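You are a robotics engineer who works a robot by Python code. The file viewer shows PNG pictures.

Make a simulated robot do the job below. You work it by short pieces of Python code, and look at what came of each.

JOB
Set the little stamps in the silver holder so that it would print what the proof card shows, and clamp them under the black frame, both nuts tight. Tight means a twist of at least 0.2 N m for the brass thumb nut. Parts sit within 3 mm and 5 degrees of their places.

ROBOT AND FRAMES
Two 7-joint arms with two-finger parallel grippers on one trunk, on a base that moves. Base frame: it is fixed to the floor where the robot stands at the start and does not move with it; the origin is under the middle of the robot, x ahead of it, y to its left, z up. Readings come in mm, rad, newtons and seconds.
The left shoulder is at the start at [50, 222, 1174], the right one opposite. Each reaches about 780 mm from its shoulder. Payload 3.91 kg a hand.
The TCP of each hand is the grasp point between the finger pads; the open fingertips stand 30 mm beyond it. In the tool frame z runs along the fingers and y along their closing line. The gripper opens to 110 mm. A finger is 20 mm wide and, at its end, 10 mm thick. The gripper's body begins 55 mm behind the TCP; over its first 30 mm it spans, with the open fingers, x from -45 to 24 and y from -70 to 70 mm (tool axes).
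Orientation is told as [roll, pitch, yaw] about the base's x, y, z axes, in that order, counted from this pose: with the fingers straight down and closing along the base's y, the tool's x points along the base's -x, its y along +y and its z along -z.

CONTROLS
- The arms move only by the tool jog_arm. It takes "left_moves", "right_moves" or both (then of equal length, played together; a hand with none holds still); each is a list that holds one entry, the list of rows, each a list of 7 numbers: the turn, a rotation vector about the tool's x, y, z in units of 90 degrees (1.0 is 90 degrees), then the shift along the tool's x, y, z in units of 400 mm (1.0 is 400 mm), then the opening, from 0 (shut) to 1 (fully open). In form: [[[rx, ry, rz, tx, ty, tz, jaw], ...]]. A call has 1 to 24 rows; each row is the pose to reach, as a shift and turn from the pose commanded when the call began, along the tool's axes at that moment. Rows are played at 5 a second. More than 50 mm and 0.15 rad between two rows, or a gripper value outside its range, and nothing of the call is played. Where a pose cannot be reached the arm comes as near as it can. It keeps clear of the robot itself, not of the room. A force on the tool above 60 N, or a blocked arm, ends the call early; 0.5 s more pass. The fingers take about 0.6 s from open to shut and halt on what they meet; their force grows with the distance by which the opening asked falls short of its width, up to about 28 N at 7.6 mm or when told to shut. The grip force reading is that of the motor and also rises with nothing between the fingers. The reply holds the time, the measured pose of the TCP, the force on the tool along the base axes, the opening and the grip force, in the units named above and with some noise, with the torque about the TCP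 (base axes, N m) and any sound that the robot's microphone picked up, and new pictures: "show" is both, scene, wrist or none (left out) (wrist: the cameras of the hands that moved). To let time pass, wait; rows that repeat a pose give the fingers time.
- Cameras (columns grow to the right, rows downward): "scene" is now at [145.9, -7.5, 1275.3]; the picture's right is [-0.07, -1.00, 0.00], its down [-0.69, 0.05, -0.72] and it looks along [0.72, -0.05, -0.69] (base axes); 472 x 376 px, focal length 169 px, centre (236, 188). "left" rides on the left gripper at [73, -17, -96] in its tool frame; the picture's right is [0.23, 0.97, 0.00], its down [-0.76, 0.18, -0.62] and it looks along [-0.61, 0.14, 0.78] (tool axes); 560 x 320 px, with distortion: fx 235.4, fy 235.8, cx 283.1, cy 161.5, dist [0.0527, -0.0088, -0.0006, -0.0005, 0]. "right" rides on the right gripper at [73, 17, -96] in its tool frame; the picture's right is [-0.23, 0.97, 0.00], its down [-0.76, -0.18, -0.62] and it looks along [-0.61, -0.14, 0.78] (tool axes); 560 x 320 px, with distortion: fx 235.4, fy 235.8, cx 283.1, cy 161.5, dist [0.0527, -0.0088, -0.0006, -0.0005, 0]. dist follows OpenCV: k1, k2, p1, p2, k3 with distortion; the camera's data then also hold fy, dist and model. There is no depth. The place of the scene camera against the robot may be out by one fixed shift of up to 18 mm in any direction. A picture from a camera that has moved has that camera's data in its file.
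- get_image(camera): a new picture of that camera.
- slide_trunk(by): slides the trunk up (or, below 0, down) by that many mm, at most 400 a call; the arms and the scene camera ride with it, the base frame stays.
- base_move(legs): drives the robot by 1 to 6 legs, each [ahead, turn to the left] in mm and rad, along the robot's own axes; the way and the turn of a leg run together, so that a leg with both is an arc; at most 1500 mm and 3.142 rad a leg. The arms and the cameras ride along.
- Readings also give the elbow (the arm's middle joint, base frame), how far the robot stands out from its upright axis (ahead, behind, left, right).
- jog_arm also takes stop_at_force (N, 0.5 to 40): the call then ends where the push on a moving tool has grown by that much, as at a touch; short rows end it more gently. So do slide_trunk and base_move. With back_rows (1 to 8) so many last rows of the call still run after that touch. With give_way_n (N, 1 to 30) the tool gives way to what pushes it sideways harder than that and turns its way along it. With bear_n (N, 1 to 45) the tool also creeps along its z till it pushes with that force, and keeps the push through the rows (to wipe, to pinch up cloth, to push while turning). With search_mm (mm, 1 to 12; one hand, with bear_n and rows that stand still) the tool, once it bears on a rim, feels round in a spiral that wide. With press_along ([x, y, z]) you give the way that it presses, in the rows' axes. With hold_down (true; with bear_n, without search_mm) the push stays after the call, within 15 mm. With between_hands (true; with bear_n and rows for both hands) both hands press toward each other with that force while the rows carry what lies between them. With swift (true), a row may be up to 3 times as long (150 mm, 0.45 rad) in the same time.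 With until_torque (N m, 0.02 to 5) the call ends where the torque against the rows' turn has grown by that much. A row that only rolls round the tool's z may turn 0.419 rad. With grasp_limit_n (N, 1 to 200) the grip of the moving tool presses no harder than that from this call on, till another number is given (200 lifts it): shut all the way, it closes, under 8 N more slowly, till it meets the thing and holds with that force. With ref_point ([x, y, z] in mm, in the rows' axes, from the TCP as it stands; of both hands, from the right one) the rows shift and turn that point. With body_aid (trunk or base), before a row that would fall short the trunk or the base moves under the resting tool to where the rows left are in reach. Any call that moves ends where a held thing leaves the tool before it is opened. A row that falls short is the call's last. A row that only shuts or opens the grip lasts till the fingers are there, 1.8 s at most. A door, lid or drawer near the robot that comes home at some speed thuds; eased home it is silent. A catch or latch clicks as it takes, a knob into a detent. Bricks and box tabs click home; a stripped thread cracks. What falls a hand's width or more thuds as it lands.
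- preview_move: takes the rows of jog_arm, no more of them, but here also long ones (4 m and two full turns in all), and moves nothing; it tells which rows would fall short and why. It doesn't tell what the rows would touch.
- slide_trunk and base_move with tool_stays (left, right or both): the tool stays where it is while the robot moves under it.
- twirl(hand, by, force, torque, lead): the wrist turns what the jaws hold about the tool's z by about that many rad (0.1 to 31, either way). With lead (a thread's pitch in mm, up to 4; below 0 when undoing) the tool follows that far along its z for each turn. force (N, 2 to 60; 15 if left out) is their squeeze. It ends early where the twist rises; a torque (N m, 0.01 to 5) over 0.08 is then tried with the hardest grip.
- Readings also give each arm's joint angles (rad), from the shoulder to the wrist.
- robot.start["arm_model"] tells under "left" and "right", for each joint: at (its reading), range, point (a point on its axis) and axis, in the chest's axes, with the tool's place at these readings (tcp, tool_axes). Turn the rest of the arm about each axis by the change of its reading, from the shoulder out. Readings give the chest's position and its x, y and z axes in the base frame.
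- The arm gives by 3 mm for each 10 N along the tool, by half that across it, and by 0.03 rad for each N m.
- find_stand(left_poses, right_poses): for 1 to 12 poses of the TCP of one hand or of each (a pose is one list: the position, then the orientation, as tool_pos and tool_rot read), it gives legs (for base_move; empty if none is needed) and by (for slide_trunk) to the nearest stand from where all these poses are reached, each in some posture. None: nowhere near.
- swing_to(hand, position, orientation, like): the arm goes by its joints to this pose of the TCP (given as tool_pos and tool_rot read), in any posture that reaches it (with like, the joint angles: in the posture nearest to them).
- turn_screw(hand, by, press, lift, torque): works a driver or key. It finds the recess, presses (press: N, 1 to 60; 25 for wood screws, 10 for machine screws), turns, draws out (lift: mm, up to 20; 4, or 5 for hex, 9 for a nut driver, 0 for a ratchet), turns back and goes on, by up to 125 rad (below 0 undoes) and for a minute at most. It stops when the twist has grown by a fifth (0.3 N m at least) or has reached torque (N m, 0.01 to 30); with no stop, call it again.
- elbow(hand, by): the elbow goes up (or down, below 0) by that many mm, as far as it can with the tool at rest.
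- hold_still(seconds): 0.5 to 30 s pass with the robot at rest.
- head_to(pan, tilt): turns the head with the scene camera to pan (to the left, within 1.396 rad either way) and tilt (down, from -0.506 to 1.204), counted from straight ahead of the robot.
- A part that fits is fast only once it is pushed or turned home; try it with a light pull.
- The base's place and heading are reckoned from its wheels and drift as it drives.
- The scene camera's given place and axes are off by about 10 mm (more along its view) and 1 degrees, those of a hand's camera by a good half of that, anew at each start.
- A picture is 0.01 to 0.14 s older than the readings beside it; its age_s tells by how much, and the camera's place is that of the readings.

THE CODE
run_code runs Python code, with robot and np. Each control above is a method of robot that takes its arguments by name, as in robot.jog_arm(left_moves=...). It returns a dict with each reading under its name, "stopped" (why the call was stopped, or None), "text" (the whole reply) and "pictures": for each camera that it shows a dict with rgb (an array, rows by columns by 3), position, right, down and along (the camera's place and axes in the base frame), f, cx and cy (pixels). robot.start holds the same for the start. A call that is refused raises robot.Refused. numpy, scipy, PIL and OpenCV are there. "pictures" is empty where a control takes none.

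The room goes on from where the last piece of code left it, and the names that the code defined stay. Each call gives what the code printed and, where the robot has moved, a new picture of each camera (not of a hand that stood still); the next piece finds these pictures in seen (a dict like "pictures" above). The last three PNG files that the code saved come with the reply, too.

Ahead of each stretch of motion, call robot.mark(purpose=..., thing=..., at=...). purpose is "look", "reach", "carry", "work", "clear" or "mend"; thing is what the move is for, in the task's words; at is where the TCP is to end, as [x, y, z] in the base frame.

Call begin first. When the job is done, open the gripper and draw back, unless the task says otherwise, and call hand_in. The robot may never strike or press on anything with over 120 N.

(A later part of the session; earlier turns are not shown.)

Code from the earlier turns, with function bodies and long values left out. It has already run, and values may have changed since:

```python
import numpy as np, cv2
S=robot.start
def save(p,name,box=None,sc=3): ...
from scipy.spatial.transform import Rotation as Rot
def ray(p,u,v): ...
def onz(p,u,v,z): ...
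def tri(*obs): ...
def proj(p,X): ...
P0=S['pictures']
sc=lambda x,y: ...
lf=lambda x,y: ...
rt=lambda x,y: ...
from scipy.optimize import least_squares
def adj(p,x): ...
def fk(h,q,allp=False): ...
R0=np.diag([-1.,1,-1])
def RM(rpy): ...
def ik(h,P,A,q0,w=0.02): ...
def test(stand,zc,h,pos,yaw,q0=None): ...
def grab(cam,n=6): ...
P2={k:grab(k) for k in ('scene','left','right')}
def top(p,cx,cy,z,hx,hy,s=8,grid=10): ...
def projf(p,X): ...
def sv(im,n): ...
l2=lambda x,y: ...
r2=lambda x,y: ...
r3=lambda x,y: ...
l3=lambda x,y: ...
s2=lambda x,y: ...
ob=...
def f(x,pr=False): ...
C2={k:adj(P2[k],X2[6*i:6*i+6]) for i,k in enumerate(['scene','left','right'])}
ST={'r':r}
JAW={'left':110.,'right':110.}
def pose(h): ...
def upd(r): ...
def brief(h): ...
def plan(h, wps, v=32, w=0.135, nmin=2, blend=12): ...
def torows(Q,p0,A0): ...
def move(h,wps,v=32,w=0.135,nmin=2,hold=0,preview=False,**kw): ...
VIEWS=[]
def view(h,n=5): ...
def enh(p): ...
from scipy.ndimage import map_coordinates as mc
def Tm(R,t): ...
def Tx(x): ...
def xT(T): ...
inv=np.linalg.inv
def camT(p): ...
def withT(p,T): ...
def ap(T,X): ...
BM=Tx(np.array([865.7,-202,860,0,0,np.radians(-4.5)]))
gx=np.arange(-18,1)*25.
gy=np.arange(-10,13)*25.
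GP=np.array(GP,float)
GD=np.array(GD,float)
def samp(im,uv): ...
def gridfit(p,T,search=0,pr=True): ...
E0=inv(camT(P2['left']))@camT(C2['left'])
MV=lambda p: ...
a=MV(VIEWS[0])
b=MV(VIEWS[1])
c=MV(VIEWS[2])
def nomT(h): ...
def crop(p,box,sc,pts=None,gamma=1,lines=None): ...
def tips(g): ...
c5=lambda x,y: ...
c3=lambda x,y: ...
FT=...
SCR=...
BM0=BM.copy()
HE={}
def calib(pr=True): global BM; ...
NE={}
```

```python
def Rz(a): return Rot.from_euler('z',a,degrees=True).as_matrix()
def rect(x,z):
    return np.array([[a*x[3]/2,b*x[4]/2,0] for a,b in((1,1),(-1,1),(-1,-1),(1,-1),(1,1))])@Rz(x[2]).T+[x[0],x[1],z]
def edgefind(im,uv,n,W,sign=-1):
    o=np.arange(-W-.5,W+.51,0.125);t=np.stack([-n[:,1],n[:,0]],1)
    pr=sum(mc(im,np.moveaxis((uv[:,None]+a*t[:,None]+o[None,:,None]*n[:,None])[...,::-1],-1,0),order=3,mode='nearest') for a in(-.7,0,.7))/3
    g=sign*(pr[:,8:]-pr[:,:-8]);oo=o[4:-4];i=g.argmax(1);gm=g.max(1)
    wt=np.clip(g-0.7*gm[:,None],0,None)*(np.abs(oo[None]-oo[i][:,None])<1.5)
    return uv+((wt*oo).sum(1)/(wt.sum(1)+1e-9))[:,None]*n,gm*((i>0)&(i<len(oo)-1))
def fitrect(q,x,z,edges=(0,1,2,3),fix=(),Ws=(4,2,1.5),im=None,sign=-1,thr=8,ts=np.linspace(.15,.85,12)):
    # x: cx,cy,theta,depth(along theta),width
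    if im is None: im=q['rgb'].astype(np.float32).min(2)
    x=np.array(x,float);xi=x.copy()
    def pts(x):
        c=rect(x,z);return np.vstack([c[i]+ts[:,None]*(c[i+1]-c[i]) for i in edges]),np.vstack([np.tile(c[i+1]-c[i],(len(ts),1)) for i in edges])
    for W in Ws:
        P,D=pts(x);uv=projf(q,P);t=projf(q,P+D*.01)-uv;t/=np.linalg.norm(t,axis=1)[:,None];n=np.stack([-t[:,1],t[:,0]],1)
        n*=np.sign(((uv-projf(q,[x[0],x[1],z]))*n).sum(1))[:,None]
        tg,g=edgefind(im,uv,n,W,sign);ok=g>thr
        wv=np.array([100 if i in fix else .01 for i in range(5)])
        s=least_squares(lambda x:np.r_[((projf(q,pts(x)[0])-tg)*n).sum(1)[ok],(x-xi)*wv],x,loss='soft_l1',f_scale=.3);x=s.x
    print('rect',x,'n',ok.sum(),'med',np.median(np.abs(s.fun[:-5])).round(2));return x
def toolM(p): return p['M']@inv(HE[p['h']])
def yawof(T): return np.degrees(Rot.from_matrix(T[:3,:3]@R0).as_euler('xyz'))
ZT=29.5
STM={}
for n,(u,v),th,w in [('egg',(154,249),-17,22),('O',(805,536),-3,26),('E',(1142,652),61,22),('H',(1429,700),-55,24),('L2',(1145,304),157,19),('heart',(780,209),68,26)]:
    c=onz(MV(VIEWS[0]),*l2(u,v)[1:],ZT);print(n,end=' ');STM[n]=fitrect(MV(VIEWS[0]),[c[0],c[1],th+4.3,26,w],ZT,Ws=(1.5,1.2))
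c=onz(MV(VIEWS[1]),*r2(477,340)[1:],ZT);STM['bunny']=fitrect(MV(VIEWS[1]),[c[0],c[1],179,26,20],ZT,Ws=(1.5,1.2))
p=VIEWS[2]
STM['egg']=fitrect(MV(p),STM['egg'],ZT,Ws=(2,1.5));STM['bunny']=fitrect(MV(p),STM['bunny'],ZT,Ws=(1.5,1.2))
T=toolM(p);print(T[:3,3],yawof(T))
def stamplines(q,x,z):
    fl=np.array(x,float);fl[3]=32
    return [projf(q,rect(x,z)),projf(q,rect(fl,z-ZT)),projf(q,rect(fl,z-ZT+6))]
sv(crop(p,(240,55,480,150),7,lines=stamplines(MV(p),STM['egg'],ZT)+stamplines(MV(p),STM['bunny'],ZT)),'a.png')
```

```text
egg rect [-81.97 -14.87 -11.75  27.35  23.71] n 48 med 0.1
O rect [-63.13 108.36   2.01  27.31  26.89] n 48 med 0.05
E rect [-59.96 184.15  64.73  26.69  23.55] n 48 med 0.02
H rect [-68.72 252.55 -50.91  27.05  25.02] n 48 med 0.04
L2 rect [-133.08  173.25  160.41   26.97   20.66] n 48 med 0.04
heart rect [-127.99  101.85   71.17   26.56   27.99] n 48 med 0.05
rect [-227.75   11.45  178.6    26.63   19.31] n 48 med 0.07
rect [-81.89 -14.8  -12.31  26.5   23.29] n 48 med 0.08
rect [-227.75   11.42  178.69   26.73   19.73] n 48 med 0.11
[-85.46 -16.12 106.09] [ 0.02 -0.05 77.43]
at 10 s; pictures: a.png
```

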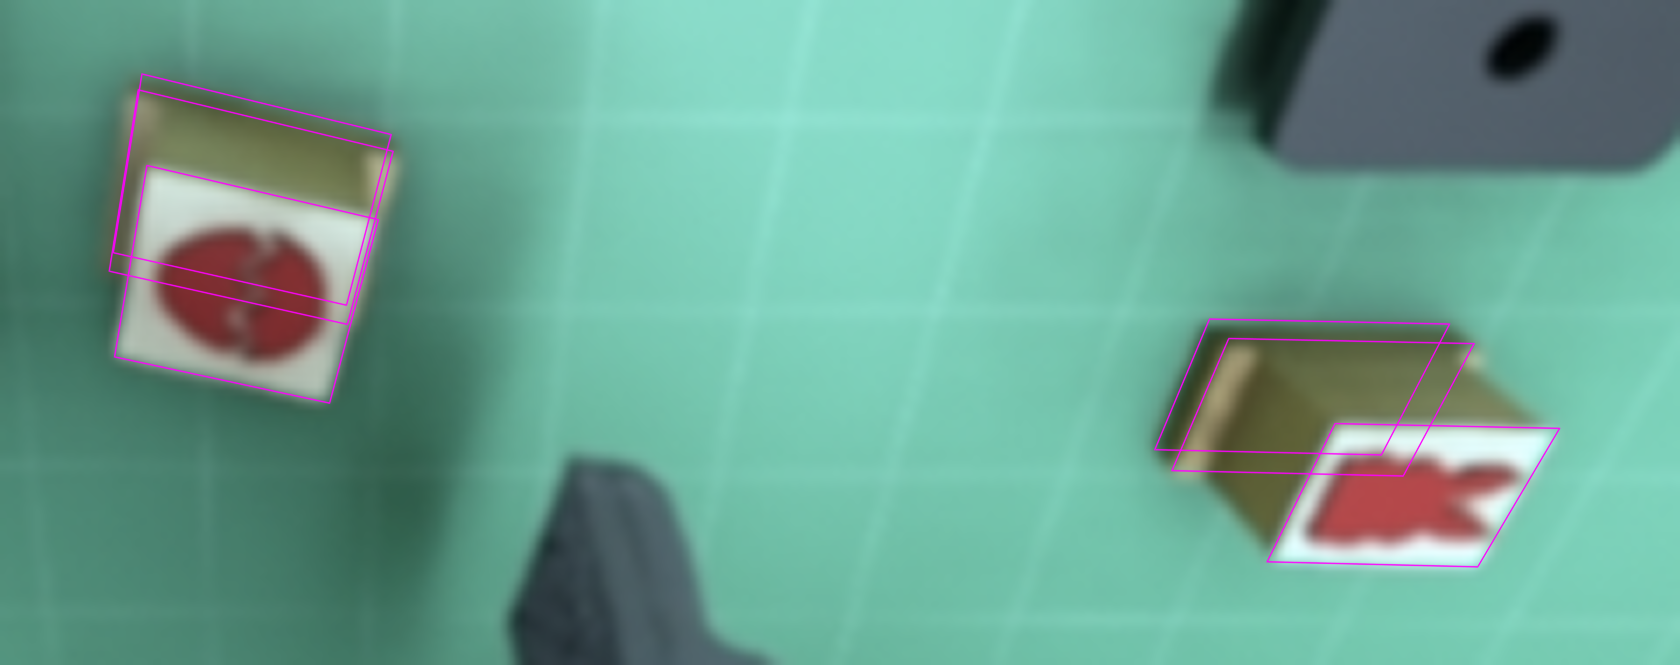

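```python
CUR={'left':toolM(VIEWS[2]),'right':toolM(VIEWS[1])}
def readM(h):
    p,A=pose(h);return inv(BM)@Tm(A,p)
YW={h:yawof(CUR[h])[2] for h in CUR}
def setcur(h,T):
    CUR[h]=T;y=yawof(T)[2];YW[h]=y+360*round((YW[h]-y)/360)
def planM(h,wps,v=32,w=0.135,nmin=2):
    T=CUR[h];rp=np.radians(yawof(T)[:2])
    K=np.array([np.r_[T[:3,3],YW[h],JAW[h],rp]]+[np.r_[a[0],a[1],a[2],(np.radians(a[4]) if len(a)>4 else (0,0))] for a in wps],float)
    vv=np.array([a[3] if len(a)>3 and a[3] else v for a in wps],float)
    d=np.diff(K,axis=0)
    c=np.maximum.reduce([np.linalg.norm(d[:,:3],axis=1)/vv,np.abs(np.radians(d[:,3]))/w,np.full(len(d),0.05)])
    s=np.r_[0,np.cumsum(c)];TT=s[-1]
    ramp=min(2.0,TT);n=max(nmin,int(np.ceil(TT+ramp)))
    t=np.arange(1,n+1)/n*(TT+ramp)
    u=np.where(t<ramp,t*t/2/ramp,np.where(t>TT,TT-(TT+ramp-t)**2/2/ramp,t-ramp/2))
    return np.stack([np.interp(u,s,K[:,i]) for i in range(7)],1)
def QT(q): return Tm(RM([q[5],q[6],np.radians(q[3])]),q[:3])
def brief(h):
    r=ST['r'];T=readM(h)
    print('t',r['t'],h,'readM',T[:3,3],yawof(T),'F',r[h+'_contact_force'],'T',r[h+'_torque'],'gap',r[h+'_finger_gap'],r[h+'_grip_force'],'q',r[h+'_joint angles'],'chest',r['chest position'],'stop',r['stopped'],{k:v for k,v in r.items() if k not in S})
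def go(h,wps,v=32,w=0.135,nmin=2,hold=0,jaw_end=None,preview=False,**kw):
    Q=planM(h,wps,v,w,nmin)
    if hold: Q=np.vstack([Q]+[Q[-1:]]*hold)
    if jaw_end is not None:
        q=Q[-1].copy();q[4]=jaw_end;Q=np.vstack([Q,q])
    T=CUR[h]
    if preview:
        idx=np.unique(np.linspace(0,len(Q)-1,min(24,len(Q))).round().astype(int))
        t=robot.preview_move(**{h+'_moves':[torows(Q[idx],T[:3,3],T[:3,:3])]})['text'];print(len(Q),t);return t
    for C in np.array_split(Q,int(np.ceil(len(Q)/24))):
        r=robot.jog_arm(**{h+'_moves':[torows(C,T[:3,3],T[:3,:3])]},**kw)
        ST['r']=r;YW[h]=C[-1][3];JAW[h]=C[-1][4];T=QT(C[-1]);setcur(h,T)
        if r['stopped']: setcur(h,readM(h));break
    brief(h);return r
def jaw(h,mm,n=1,**kw):
    r=robot.jog_arm(**{h+'_moves':[[[0,0,0,0,0,0,mm/110]]*n]},**kw);ST['r']=r;JAW[h]=mm;brief(h);return r
def mark(pu,th,at): robot.mark(purpose=pu,thing=th,at=[round(float(a),1) for a in ap(BM,at)])
def look(h,search=3,use=True):
    p=view(h);Tc=inv(BM)@camT(p)@inv(NE[h]);gridfit(p,Tc@HE[h],search);T=toolM(p);p['cmd']=CUR[h].copy()
    print('view',len(VIEWS)-1,'vis',T[:3,3],yawof(T),'| cam',Tc[:3,3],yawof(Tc),'| cmd',CUR[h][:3,3],yawof(CUR[h]))
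    if use: setcur(h,T)
    return p
e=STM['egg']
mark('reach','egg stamp',[e[0],e[1],44])
go('left',[([e[0],e[1],70],e[2]+90,44),([e[0],e[1],44],e[2]+90,44,16)])
p=look('left');e=fitrect(MV(p),e,ZT,Ws=(3,1.5));STM['egg']=e
sv(crop(p,(160,40,480,220),5,lines=stamplines(MV(p),e,ZT)[:1]),'a.png')
```

```text
t 11.7 left readM [-81.39 -14.3   58.93] [ 0.46 -0.1  77.62] F [1.6, -1.4, 33.5] T [0.36, 0.79, 0.0] gap 44.8 0.0 q [1.513, -0.293, -1.841, 0.476, -1.367, 1.417, -1.093] chest [239.3, -140.9, 1175.6] stop None {"left joints allow a turn about the tool's z of": [1.92, -4.014]}
grid n 780 / 850 med 0.157 sd [0.13 0.14 0.09 0.04 0.03 0.02]
view 3 vis [-82.29 -15.    60.88] [ 0.46 -0.16 77.65] | cam [-80.82 -14.24  57.94] [ 0.37 -0.25 77.66] | cmd [-81.89 -14.8   44.  ] [ 0.    0.   77.69]
numpy/_core/fromnumeric.py:3860: RuntimeWarning: Mean of empty slice.
  return _methods._mean(a, axis=axis, dtype=dtype,
numpy/_core/_methods.py:144: RuntimeWarning: invalid value encountered in scalar divide
  ret = ret.dtype.type(ret / rcount)
rect [-81.89 -14.8  -12.31  26.5   23.29] n 0 med nan
at 12 s; pictures: scene, left, a.png
```

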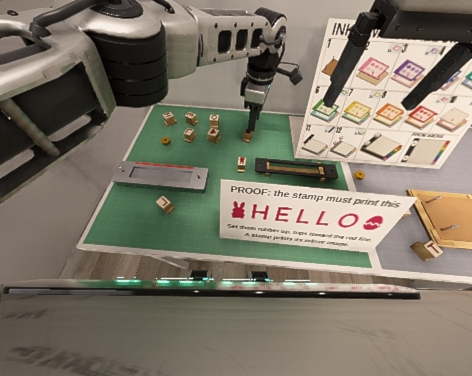

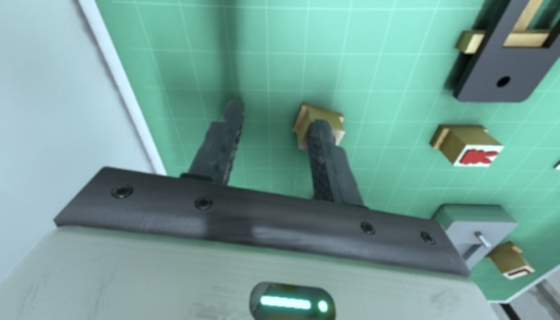

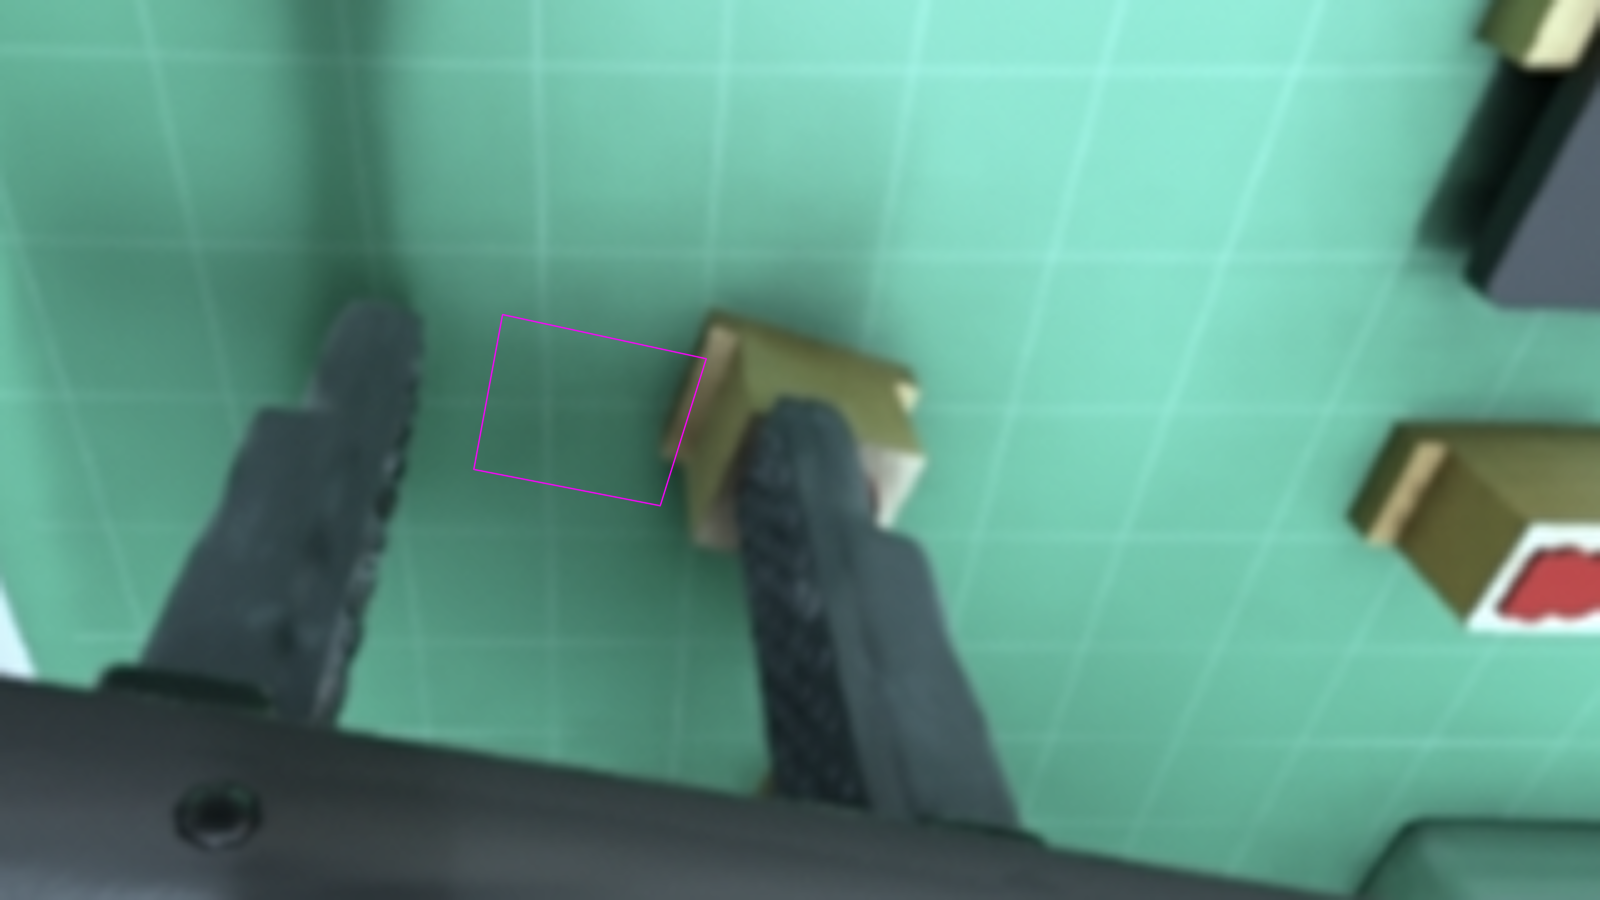

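```python
cc=lambda x,y:((x+.5)/5-.5+160,(y+.5)/5-.5+40)
a=onz(MV(p),*cc(712,312),0);b=onz(MV(p),*cc(905,362),0);c=onz(MV(p),*cc(925,458),ZT);d=onz(MV(p),*cc(693,542),ZT);print(a,b,c,d)
cen=(c+d)/2;th=np.degrees(np.arctan2(*(a-b)[[1,0]]));print(cen,th)
VIEWS[3]['Mx']=VIEWS[3].pop('M')
setcur('left',p['cmd'])
mark('mend','egg stamp',[cen[0],cen[1],76])
go('left',[([e[0],e[1],74],e[2]+90,48,16),([cen[0],cen[1],76],e[2]+90,48,16)])
p=look('left');e=fitrect(MV(p),[cen[0],cen[1],e[2],26.5,23.3],ZT,Ws=(5,3,1.5));STM['egg']=e
sv(crop(p,(160,40,480,220),5,lines=stamplines(MV(p),e,ZT)[:1]),'a.png')
```

```text
[-100.7   -15.88    0.  ] [-131.47   -7.9     0.  ] [-128.28   -8.76   29.5 ] [-97.41   5.72  29.5 ]
[-112.85   -1.52   29.5 ] -14.549469891507478
t 13.2 left readM [-111.46    0.19   75.23] [-0.23  0.36 77.68] F [0.3, -0.2, 0.4] T [-0.01, -0.02, -0.01] gap 47.8 0.0 q [1.607, -0.07, -1.836, 0.956, -1.382, 1.368, -0.848] chest [241.3, -141.4, 1175.0] stop None {"left joints allow a turn about the tool's z of": [2.094, -3.84]}
grid n 892 / 944 med 0.149 sd [0.12 0.13 0.07 0.04 0.03 0.02]
view 4 vis [-113.26   -0.88   76.22] [-0.17  0.27 77.69] | cam [-113.59   -0.71   74.56] [-0.3   0.22 77.74] | cmd [-112.85   -1.52   76.  ] [ 0.    0.   77.69]
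rect [-114.59   -0.79  -16.98   26.31   23.19] n 48 med 0.06
at 13 s; pictures: scene, left, a.png
```

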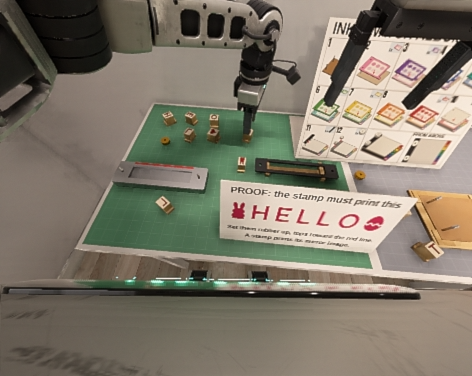

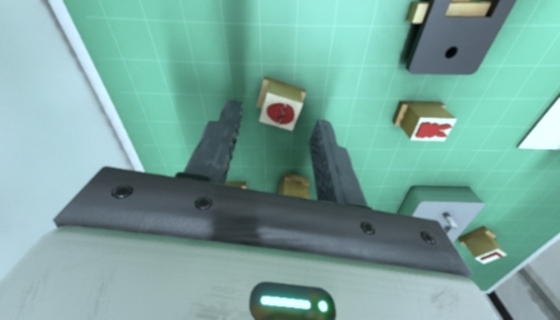

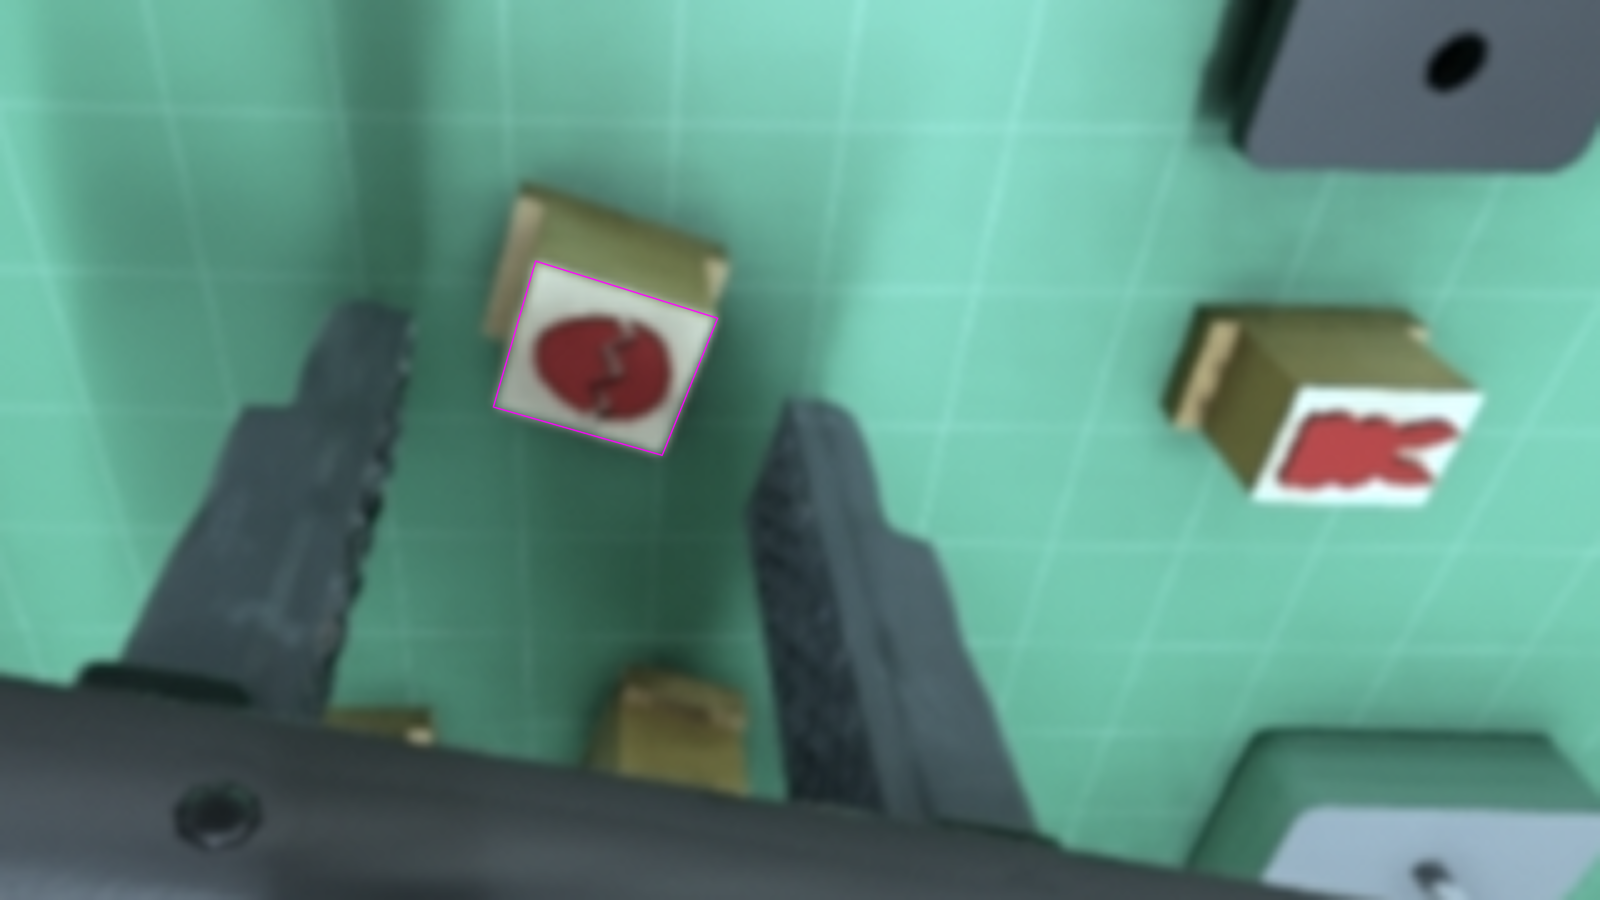

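```python
mark('reach','egg stamp',[e[0],e[1],44])
r=go('left',[([e[0],e[1],44],e[2]+90,42)],v=12,stop_at_force=6)
if not r['stopped']:
    jaw('left',0,grasp_limit_n=14)
p=look('left');e=fitrect(MV(p),e,ZT,Ws=(3,1.5));STM['egg']=e
sv(crop(p,(160,40,480,220),5,lines=stamplines(MV(p),e,ZT)[:1]),'a.png')
```

```text
t 15.2 left readM [-113.03   -0.23   43.13] [ 0.06  0.07 73.21] F [0.7, -0.4, 0.5] T [-0.01, -0.03, 0.04] gap 43.8 0.1 q [1.548, -0.086, -1.861, 0.922, -1.412, 1.328, -0.937] chest [241.3, -141.5, 1175.0] stop None {"left joints allow a turn about the tool's z of": [1.92, -4.014]}
t 16.6 left readM [-113.04   -0.13   43.13] [ 0.06  0.07 73.21] F [-0.1, -0.1, 0.5] T [-0.03, -0.01, -0.01] gap 25.2 13.1 q [1.548, -0.086, -1.861, 0.923, -1.412, 1.328, -0.937] chest [241.3, -141.5, 1175.0] stop None {'left_mean force': [-0.15, 0.09, -0.16], 'right_mean force': [-0.2, 0.22, 0.11], "left joints allow a turn about the tool's z of": [1.92, -4.014]}
grid n 695 / 773 med 0.149 sd [0.11 0.1  0.05 0.03 0.03 0.02]
view 5 vis [-113.72   -0.34   44.76] [ 0.08  0.04 73.15] | cam [-113.34   -0.39   42.75] [ 0.04  0.06 73.04] | cmd [-114.59   -0.79   44.  ] [ 0.    0.   73.02]
rect [-113.7    -1.03  -16.93   25.74   23.05] n 40 med 0.07
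at 17 s; pictures: scene, left, a.png
```

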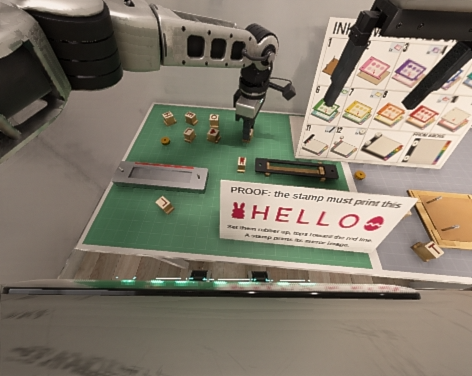

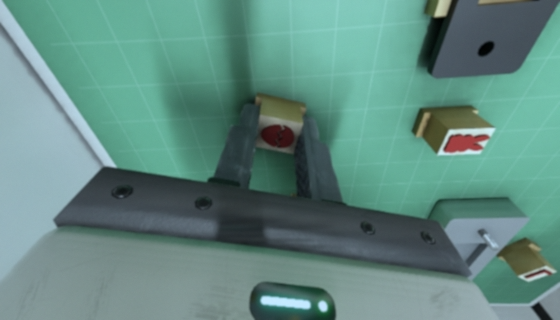

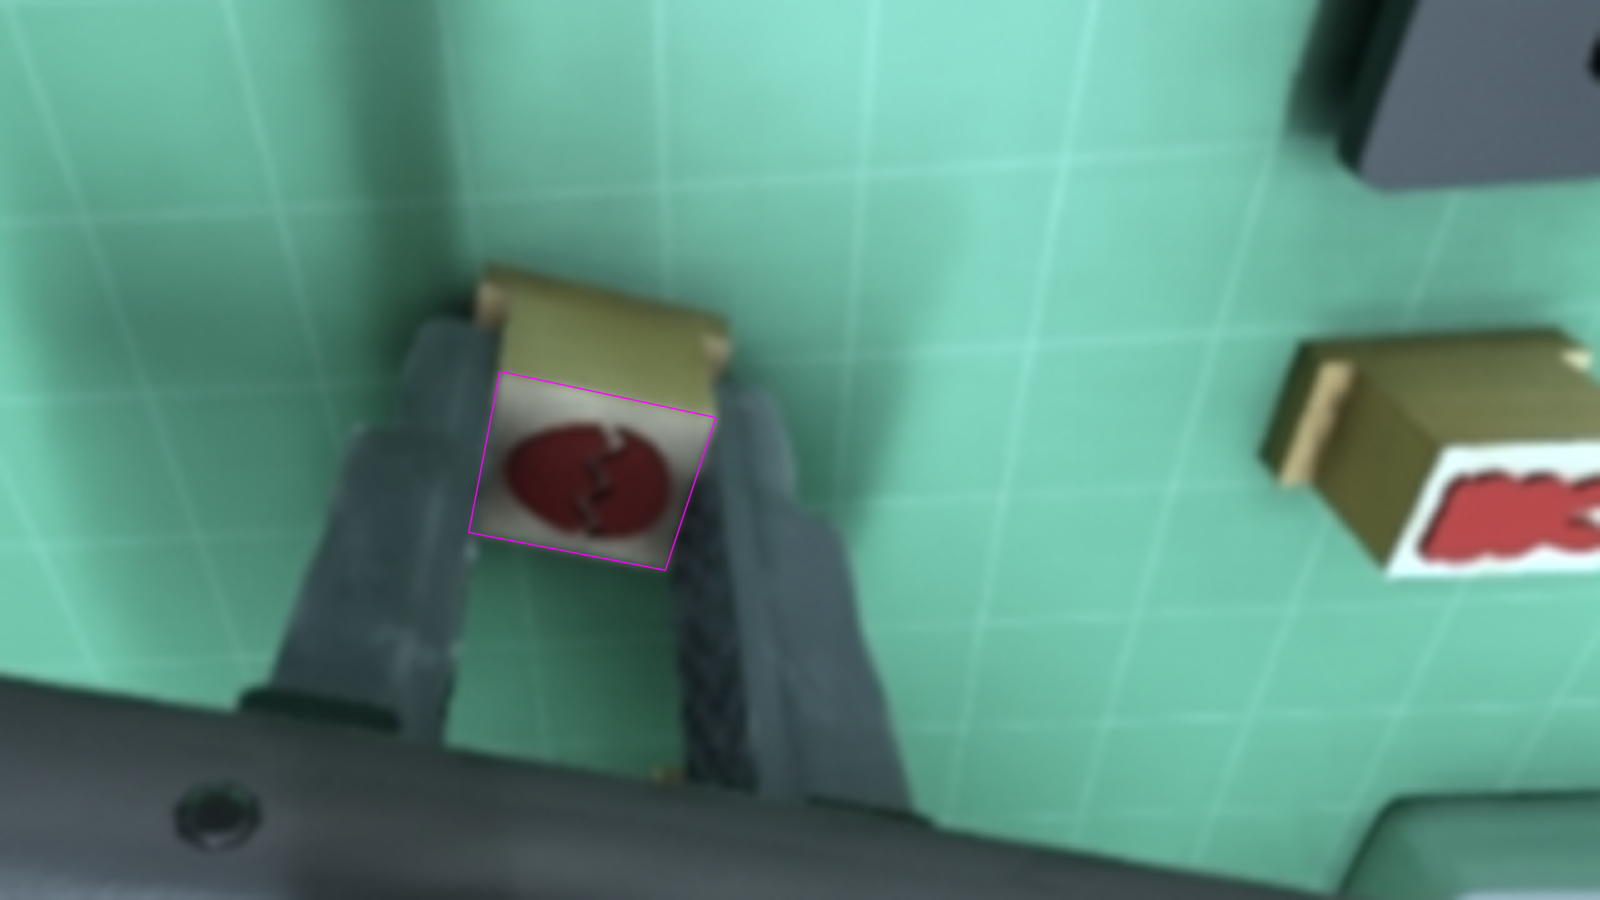

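```python
def inhand(p,x,z):
    T=inv(toolM(p))@Tm(Rz(x[2]),[x[0],x[1],z]);print('in hand',T[:3,3],np.degrees(np.arctan2(T[0,0],-T[1,0])).round(2));return T
G=inhand(p,e,ZT)
mark('carry','egg stamp',[-287,278,60])
go('left',[([e[0]-2,e[1]+3,72],74,0,20),([-150,55,104],78,0),([-265,215,104],88,0),([-287,255,90],90,0)])
p=look('left',4.5);save(p,'a.png')
sv(top(MV(p),-287,250,20,60,90,9,10),'b.png')
q=dict(P0['left']);gridfit(q,inv(BM)@camT(q)@inv(NE['left'])@HE['left'],9);PL0=q
sv(top(MV(q),-310,215,20,80,135,6,10),'c.png')
```

```text
in hand [ 0.64 -0.24 15.26] 0.09
t 19.6 left readM [-286.5   252.53   87.78] [-0.05 -0.1  89.66] F [-1.4, 0.1, -0.3] T [0.03, -0.05, -0.03] gap 25.2 13.0 q [1.848, 0.993, -2.018, 2.168, -1.567, 1.312, -0.499] chest [242.1, -142.0, 1174.9] stop None {"left joints allow a turn about the tool's z of": [2.443, -3.491]}
grid n 546 / 549 med 0.094 sd [0.2  0.24 0.09 0.07 0.04 0.02]
view 6 vis [-283.96  248.71   90.54] [-0.17 -0.17 89.78] | cam [-285.42  254.09   89.17] [-0.   -0.16 89.65] | cmd [-287.  255.   90.] [ 0.  0. 90.]
grid n 1020 / 1126 med 0.176 sd [0.35 0.49 0.48 0.06 0.05 0.03]
at 20 s; pictures: scene, left, a.png, b.png, c.png
```

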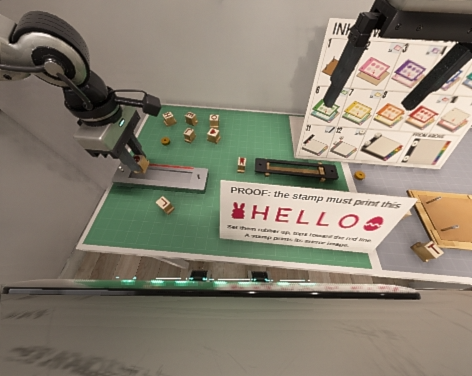

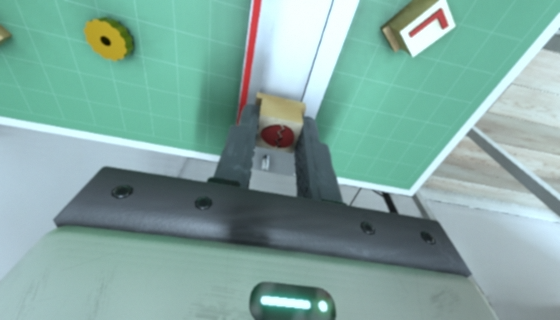

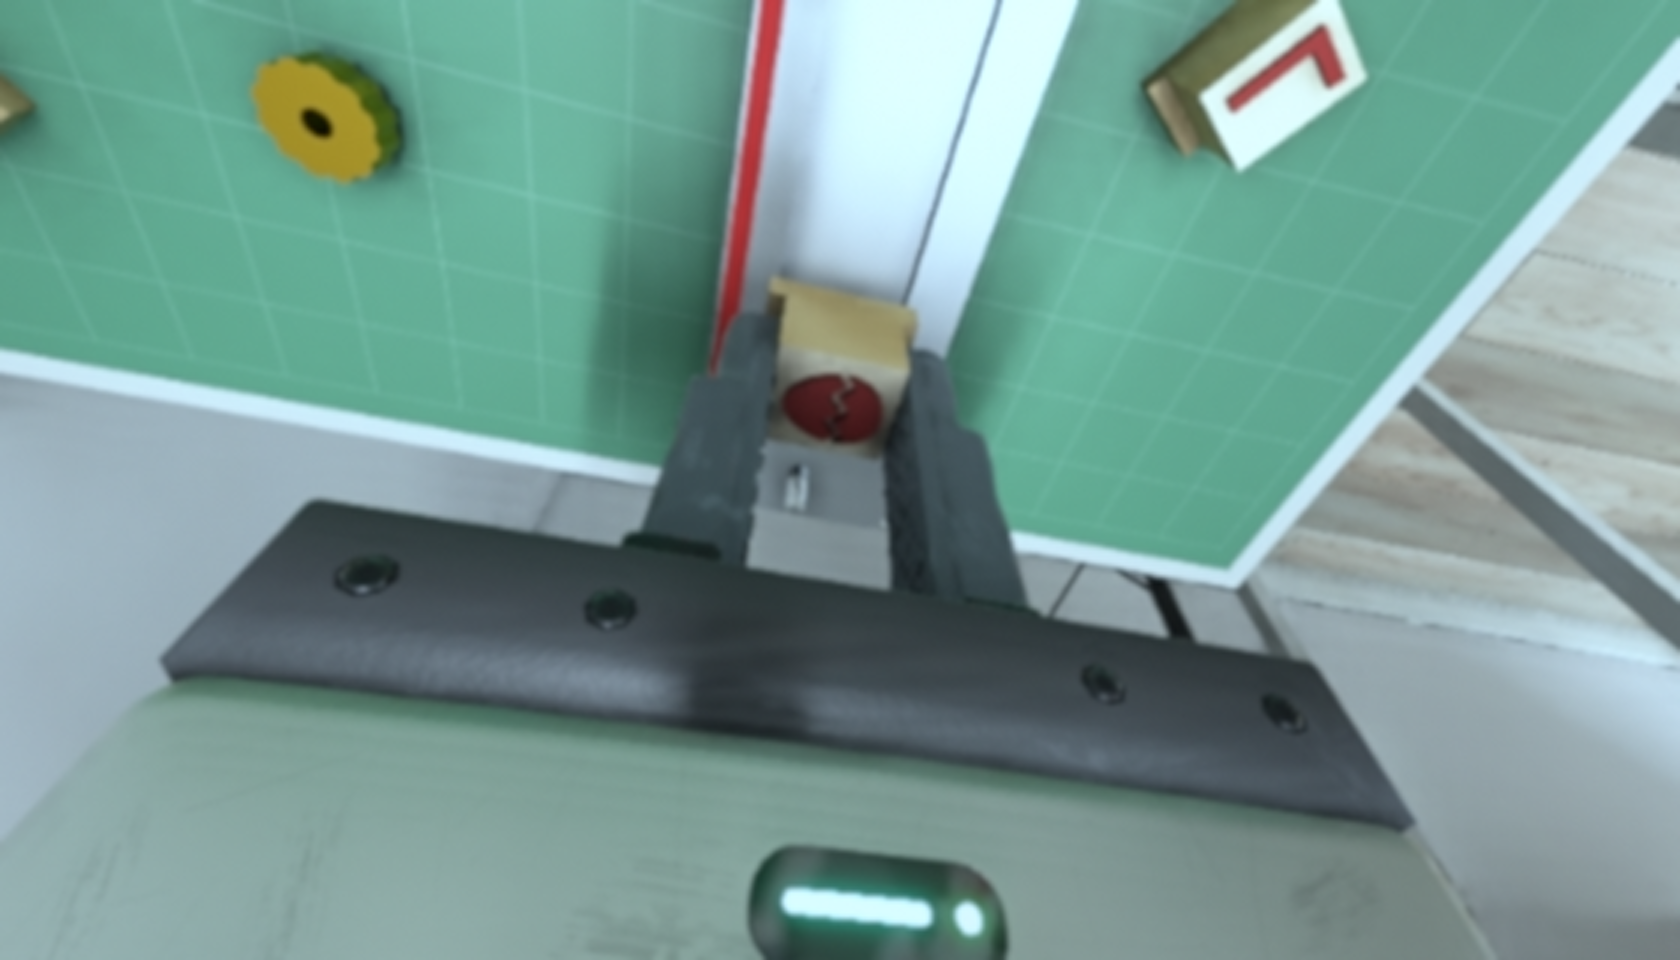

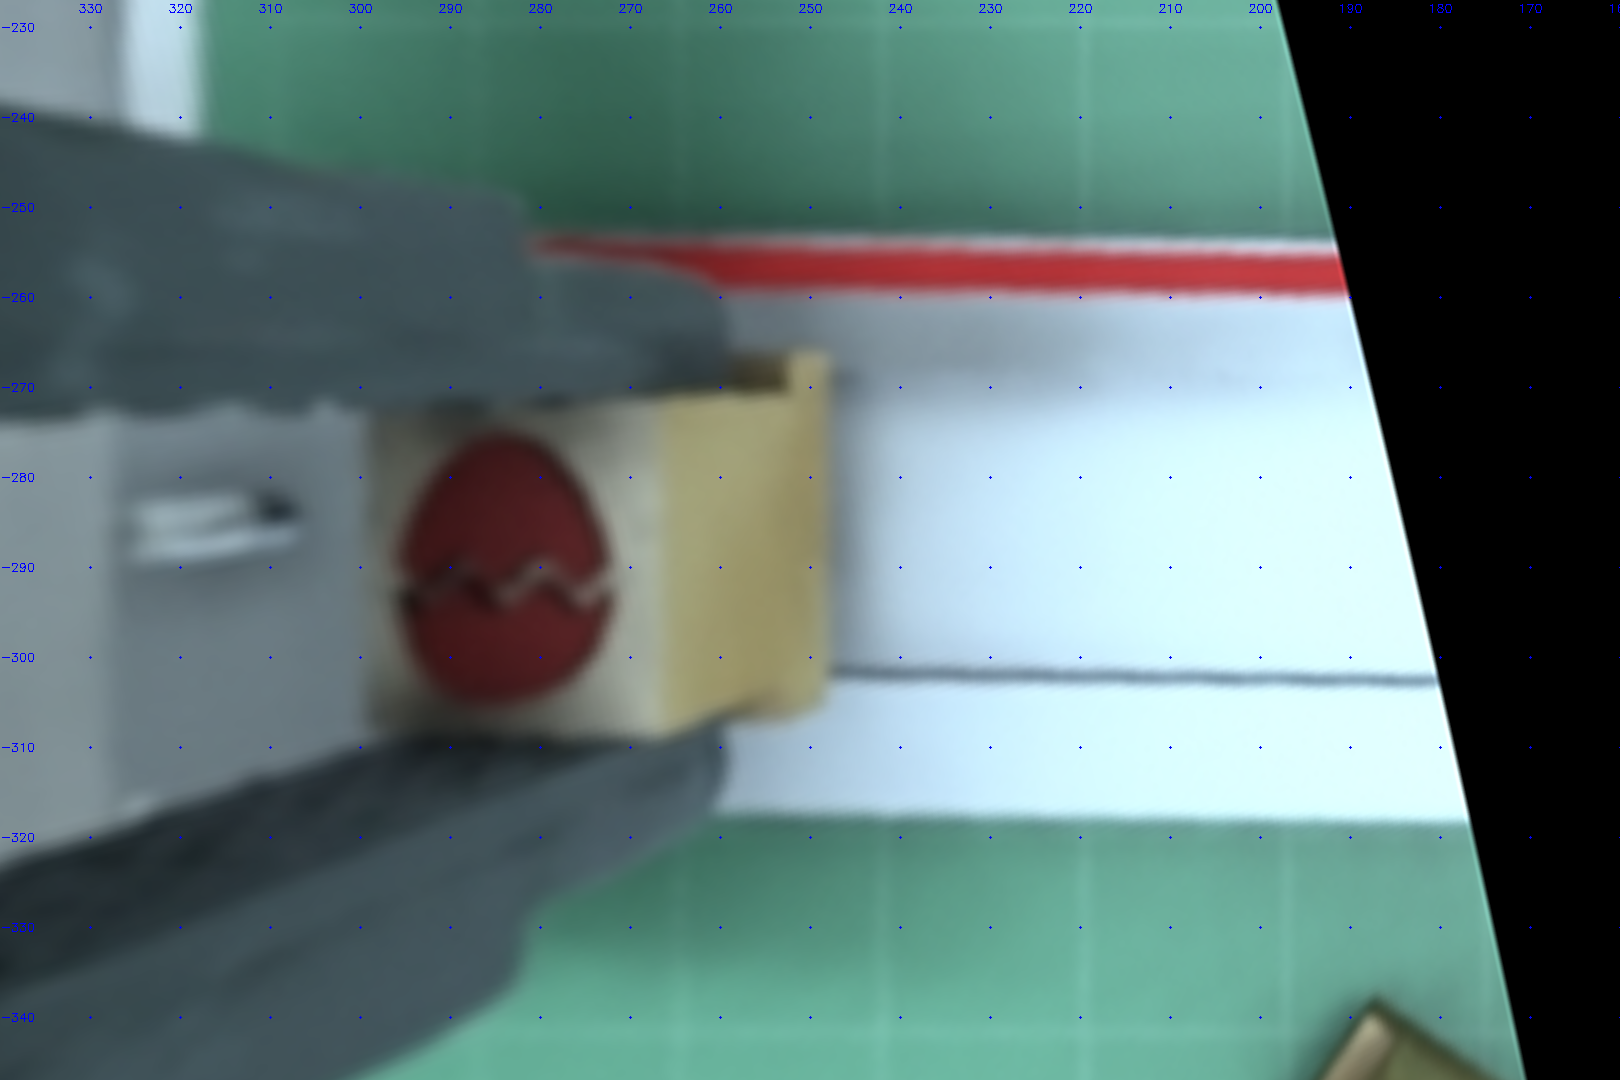

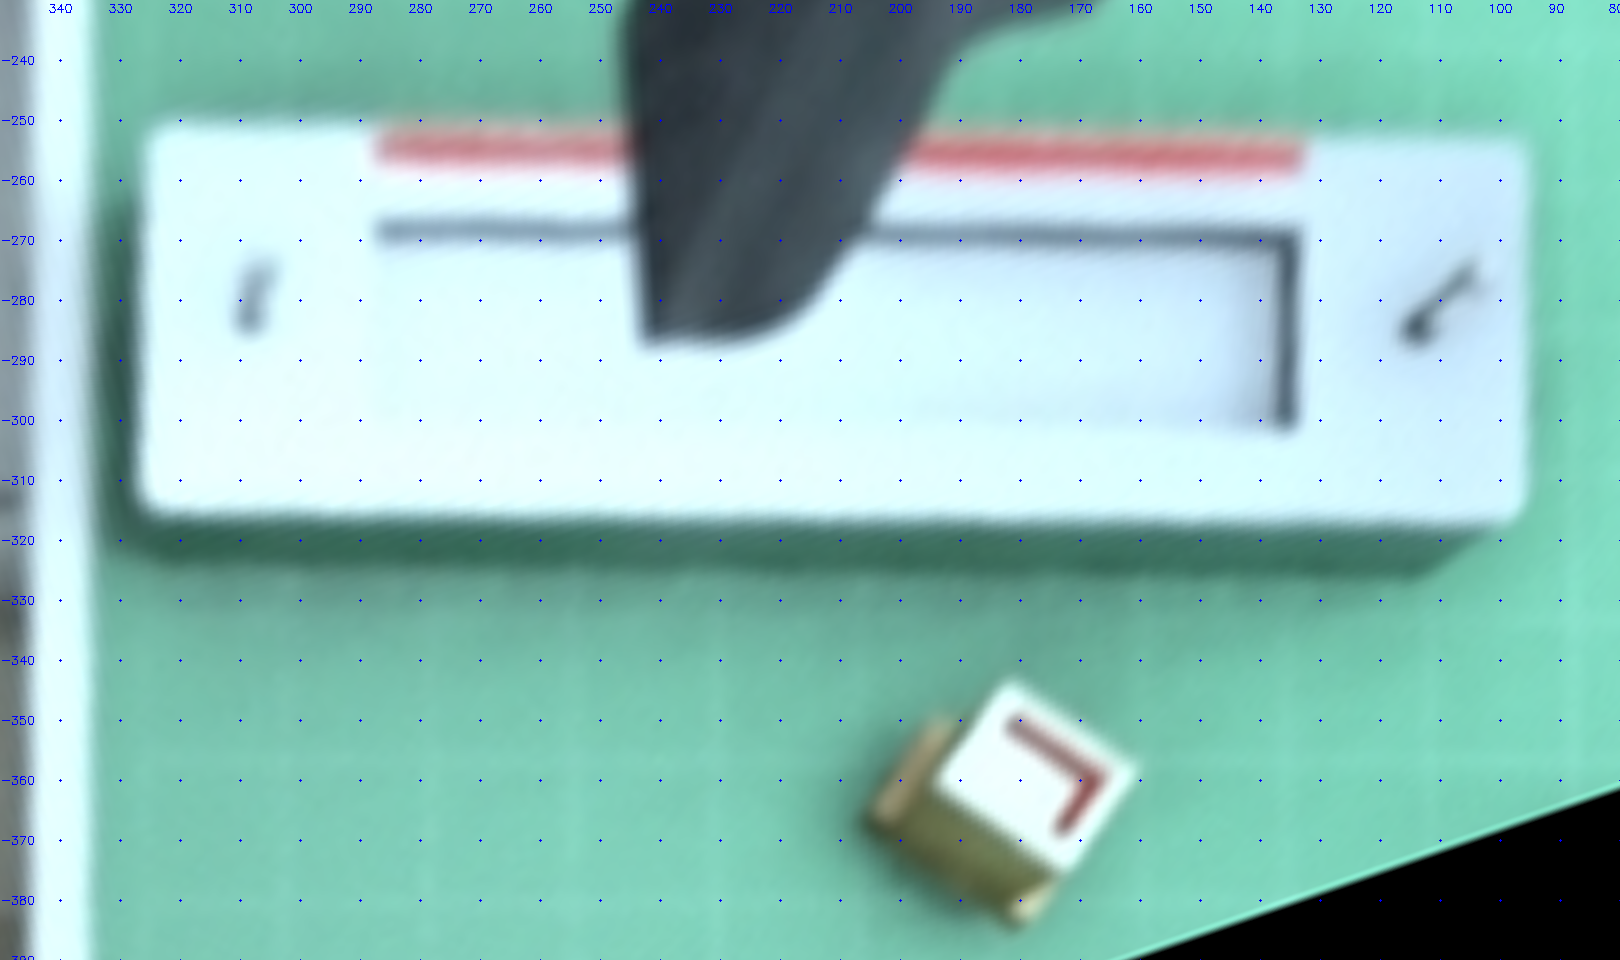

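```python
import inspect
GI=[]
for i,x in enumerate(gx):
    for y in gy[:-1]: GI+=[i]*6
for j,y in enumerate(gy):
    for x in gx[:-1]: GI+=[len(gx)+j]*6
GI=np.array(GI);GP0=GP.copy();GN=np.stack([GD[:,1],GD[:,0],GD[:,2]],1)
def gmeas(p,T,W=2):
    rgb=p['rgb'].astype(np.float32);g=rgb[...,0]*.5+rgb[...,1]*.25+rgb[...,2]*.25
    e=cv2.GaussianBlur(g,(0,0),0.8)-cv2.GaussianBlur(g,(0,0),2.0)
    b=cv2.GaussianBlur(rgb,(0,0),1)
    m=((b[...,1]-b[...,0])>0.22*b[...,1])&((b[...,1]-b[...,2])>0.05*b[...,1])&(b[...,1]>60)&(b[...,2]>b[...,0])
    m=cv2.erode(m.astype(np.uint8),np.ones((9,9),np.uint8),borderValue=0).astype(np.float32)
    idx=np.where(ap(inv(T),GP)[:,2]>40)[0];P=GP[idx];D=GD[idx]
    q=withT(p,T);uv=projf(q,P);t=projf(q,P+D)-uv;t/=np.linalg.norm(t,axis=1)[:,None];n=np.stack([-t[:,1],t[:,0]],1)
    k=samp(m,uv)>0.99;o=np.arange(-W,W+.01,0.25)
    pr_=sum(mc(e,np.moveaxis((uv[k,None]+a*t[k,None]+o[None,:,None]*n[k,None])[...,::-1],-1,0),order=3) for a in(-1,0,1))/3
    i=pr_.argmax(1);ok=(i>0)&(i<len(o)-1)&(pr_.max(1)>0.35);i=np.clip(i,1,len(o)-2);ar=np.arange(len(i))
    a,b_,c=pr_[ar,i-1],pr_[ar,i],pr_[ar,i+1];off=o[i]+0.25*0.5*(a-c)/(a-2*b_+c-1e-9)
    return idx[k][ok],n[k][ok],(uv[k]+off[:,None]*n[k])[ok]
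GPAR=np.zeros(1+len(gx)+len(gy));SCALE=1.0
def mkGP(g,s): return (GP0*[1-g[0]/2,1+g[0]/2,1]+GN*g[1:][GI][:,None])*s
def gridBA():
    global GP,GPAR
    vs=[p for p in VIEWS if 'M' in p]+[PL0];ms=[gmeas(p,p['M']) for p in vs];ng=len(GPAR)
    def f(x):
        P=mkGP(x[:ng],SCALE)
        return np.concatenate([((projf(withT(p,p['M']@Tx(x[ng+6*i:ng+6*i+6])),P[m[0]])-m[2])*m[1]).sum(1) for i,(p,m) in enumerate(zip(vs,ms))]+[np.repeat(x[1:ng]*0.5,30)])
    s=least_squares(f,np.r_[GPAR,np.zeros(6*len(vs))],loss='cauchy',f_scale=.25,x_scale='jac',max_nfev=12)
    GPAR=s.x[:ng];GP=mkGP(GPAR,SCALE);print('aspect %',GPAR[0]*100,GPAR[1:],np.median(np.abs(s.fun)))
    for i,p in enumerate(vs): gridfit(p,p['M']@Tx(s.x[ng+6*i:ng+6*i+6]))
def rescale():
    global SCALE,GP
    vs=[p for p in VIEWS if 'M' in p]
    A=np.array([p['M'][:3,3] for p in vs]);B=np.array([(inv(BM)@(camT(p)@inv(NE[p['h']])+Tm(p['tA'],p['tp']))/2@HE[p['h']])[:3,3] for p in vs])
    a=A-A.mean(0);b=B-B.mean(0);s=(a*b).sum()/(a*a).sum();SCALE*=s;GP=mkGP(GPAR,SCALE)
    for p in vs+[PL0]: p['M'][:3,3]*=s
    print('scale',SCALE)
gridBA();rescale();calib(False);rescale();calib()
```

```text
aspect % -0.1509960049497796 [-0.13 -0.07  0.01  0.17  0.1  -0.21 -0.06  0.04  0.11  0.23 -0.15 -0.04  0.04  0.09  0.21 -0.16 -0.13 -0.06  0.02 -0.03 -0.03  0.06 -0.08 -0.02  0.07  0.14
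  0.5  -0.31 -0.16  0.01  0.15  0.37 -0.31 -0.34 -0.14  0.06  0.18 -0.13 -0.06 -0.02  0.03  0.18] 0.08585165809781879
grid n 911 / 948 med 0.117 sd [0.44 0.83 0.38 0.11 0.05 0.03]
grid n 909 / 948 med 0.117 sd [0.25 0.31 0.22 0.05 0.03 0.02]
grid n 974 / 1070 med 0.099 sd [0.13 0.13 0.11 0.03 0.03 0.02]
grid n 888 / 944 med 0.084 sd [0.1  0.11 0.06 0.03 0.02 0.01]
grid n 701 / 777 med 0.07 sd [0.08 0.09 0.04 0.03 0.02 0.01]
grid n 546 / 549 med 0.065 sd [0.15 0.22 0.08 0.06 0.03 0.01]
grid n 1020 / 1125 med 0.136 sd [0.32 0.44 0.44 0.05 0.04 0.03]
scale 1.0149880389711452
scale 1.0158589762141497
0 l tool [ 1.1   0.49 -1.19  0.08  0.12 -0.02] cam [ 0.31  0.64  0.    0.    0.05 -0.  ]
1 r tool [ 0.1  -0.02 -0.03  0.01  0.04  0.05] cam [ 0.39 -0.4  -0.81  0.01 -0.01  0.05]
2 l tool [-0.43 -0.85  0.99  0.12  0.02  0.05] cam [-0.22  0.28  0.56 -0.01  0.01  0.  ]
4 l tool [ 1.04  0.62  0.7  -0.05 -0.02  0.02] cam [-0.8  -0.15 -0.21  0.02 -0.12  0.08]
5 l tool [-0.09 -0.16  0.62  0.01 -0.    0.1 ] cam [-0.07 -0.45  0.01 -0.02 -0.01 -0.06]
6 l tool [-0.9  -0.42 -1.28 -0.01  0.09 -0.11] cam [ 0.64  1.11 -0.13  0.01  0.13 -0.11]
BM [ 871.23 -201.17  858.65   -0.01    0.01   -4.29] 
L [  2.68   3.69 -12.9   -0.47   0.26  -0.17] R [ 2.37 -2.17  5.15 -0.58 -0.28  0.25] [  9.76   0.72  23.03  46.1   25.27 -63.39] cost 26.806278862193388
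at 20 s; pictures: none, as the robot has not moved
```

```python
SCALE=1.016;GP=mkGP(GPAR,SCALE)
for q in [v for v in VIEWS if 'M' in v]+[PL0]: gridfit(q,q['M'],pr=False)
calib(False)
T=VIEWS[3]['Mx'].copy();T[:3,3]*=1.016;q=dict(VIEWS[3]);gridfit(q,T);print('touch view',toolM(q)[:3,3])
ZT=30.
for n in STM: STM[n][:2]*=1.016
for z in (29,30):
    print('z',z)
    for i in (1,2,4,5): fitrect(MV(VIEWS[i]),STM['bunny'],z,Ws=(2,1.5))
    fitrect(MV(PL0),STM['bunny'],z,Ws=(2,1.5))
setcur('left',toolM(VIEWS[6]));print(CUR['left'][:3,3],yawof(CUR['left']))
a=np.vstack([top(MV(PL0),-290,215,20,45,135,6,10),top(MV(VIEWS[6]),-290,215,20,45,135,6,10)]);sv(a,'a.png')
a=np.hstack([top(MV(v),-290,125,20,45,35,8,10) for v in (PL0,VIEWS[2],VIEWS[5])]);sv(a,'b.png')
```

```text
grid n 784 / 854 med 0.091 sd [0.1  0.12 0.08 0.04 0.03 0.02]
touch view [-83.73 -15.83  62.3 ]
z 29
rect [-231.21   12.22  178.58   27.13   19.65] n 48 med 0.07
rect [-232.33   12.06  178.69   27.32   20.16] n 48 med 0.11
rect [-232.35   12.12  178.54   27.12   19.91] n 48 med 0.09
rect [-232.5    12.18  179.04   27.1    19.85] n 48 med 0.09
rect [-230.69   10.71  179.85   29.3    21.04] n 48 med 0.07
z 30
rect [-231.55   11.71  178.58   27.05   19.59] n 48 med 0.07
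rect [-231.57   11.48  178.69   27.18   20.05] n 48 med 0.11
rect [-231.62   11.53  178.54   26.95   19.79] n 48 med 0.09
rect [-231.63   11.44  179.03   26.88   19.69] n 48 med 0.09
rect [-231.37   11.58  179.85   29.23   20.98] n 48 med 0.07
[-288.46  252.01   92.53] [-0.16 -0.15 89.77]
at 20 s; pictures: a.png, b.png
```

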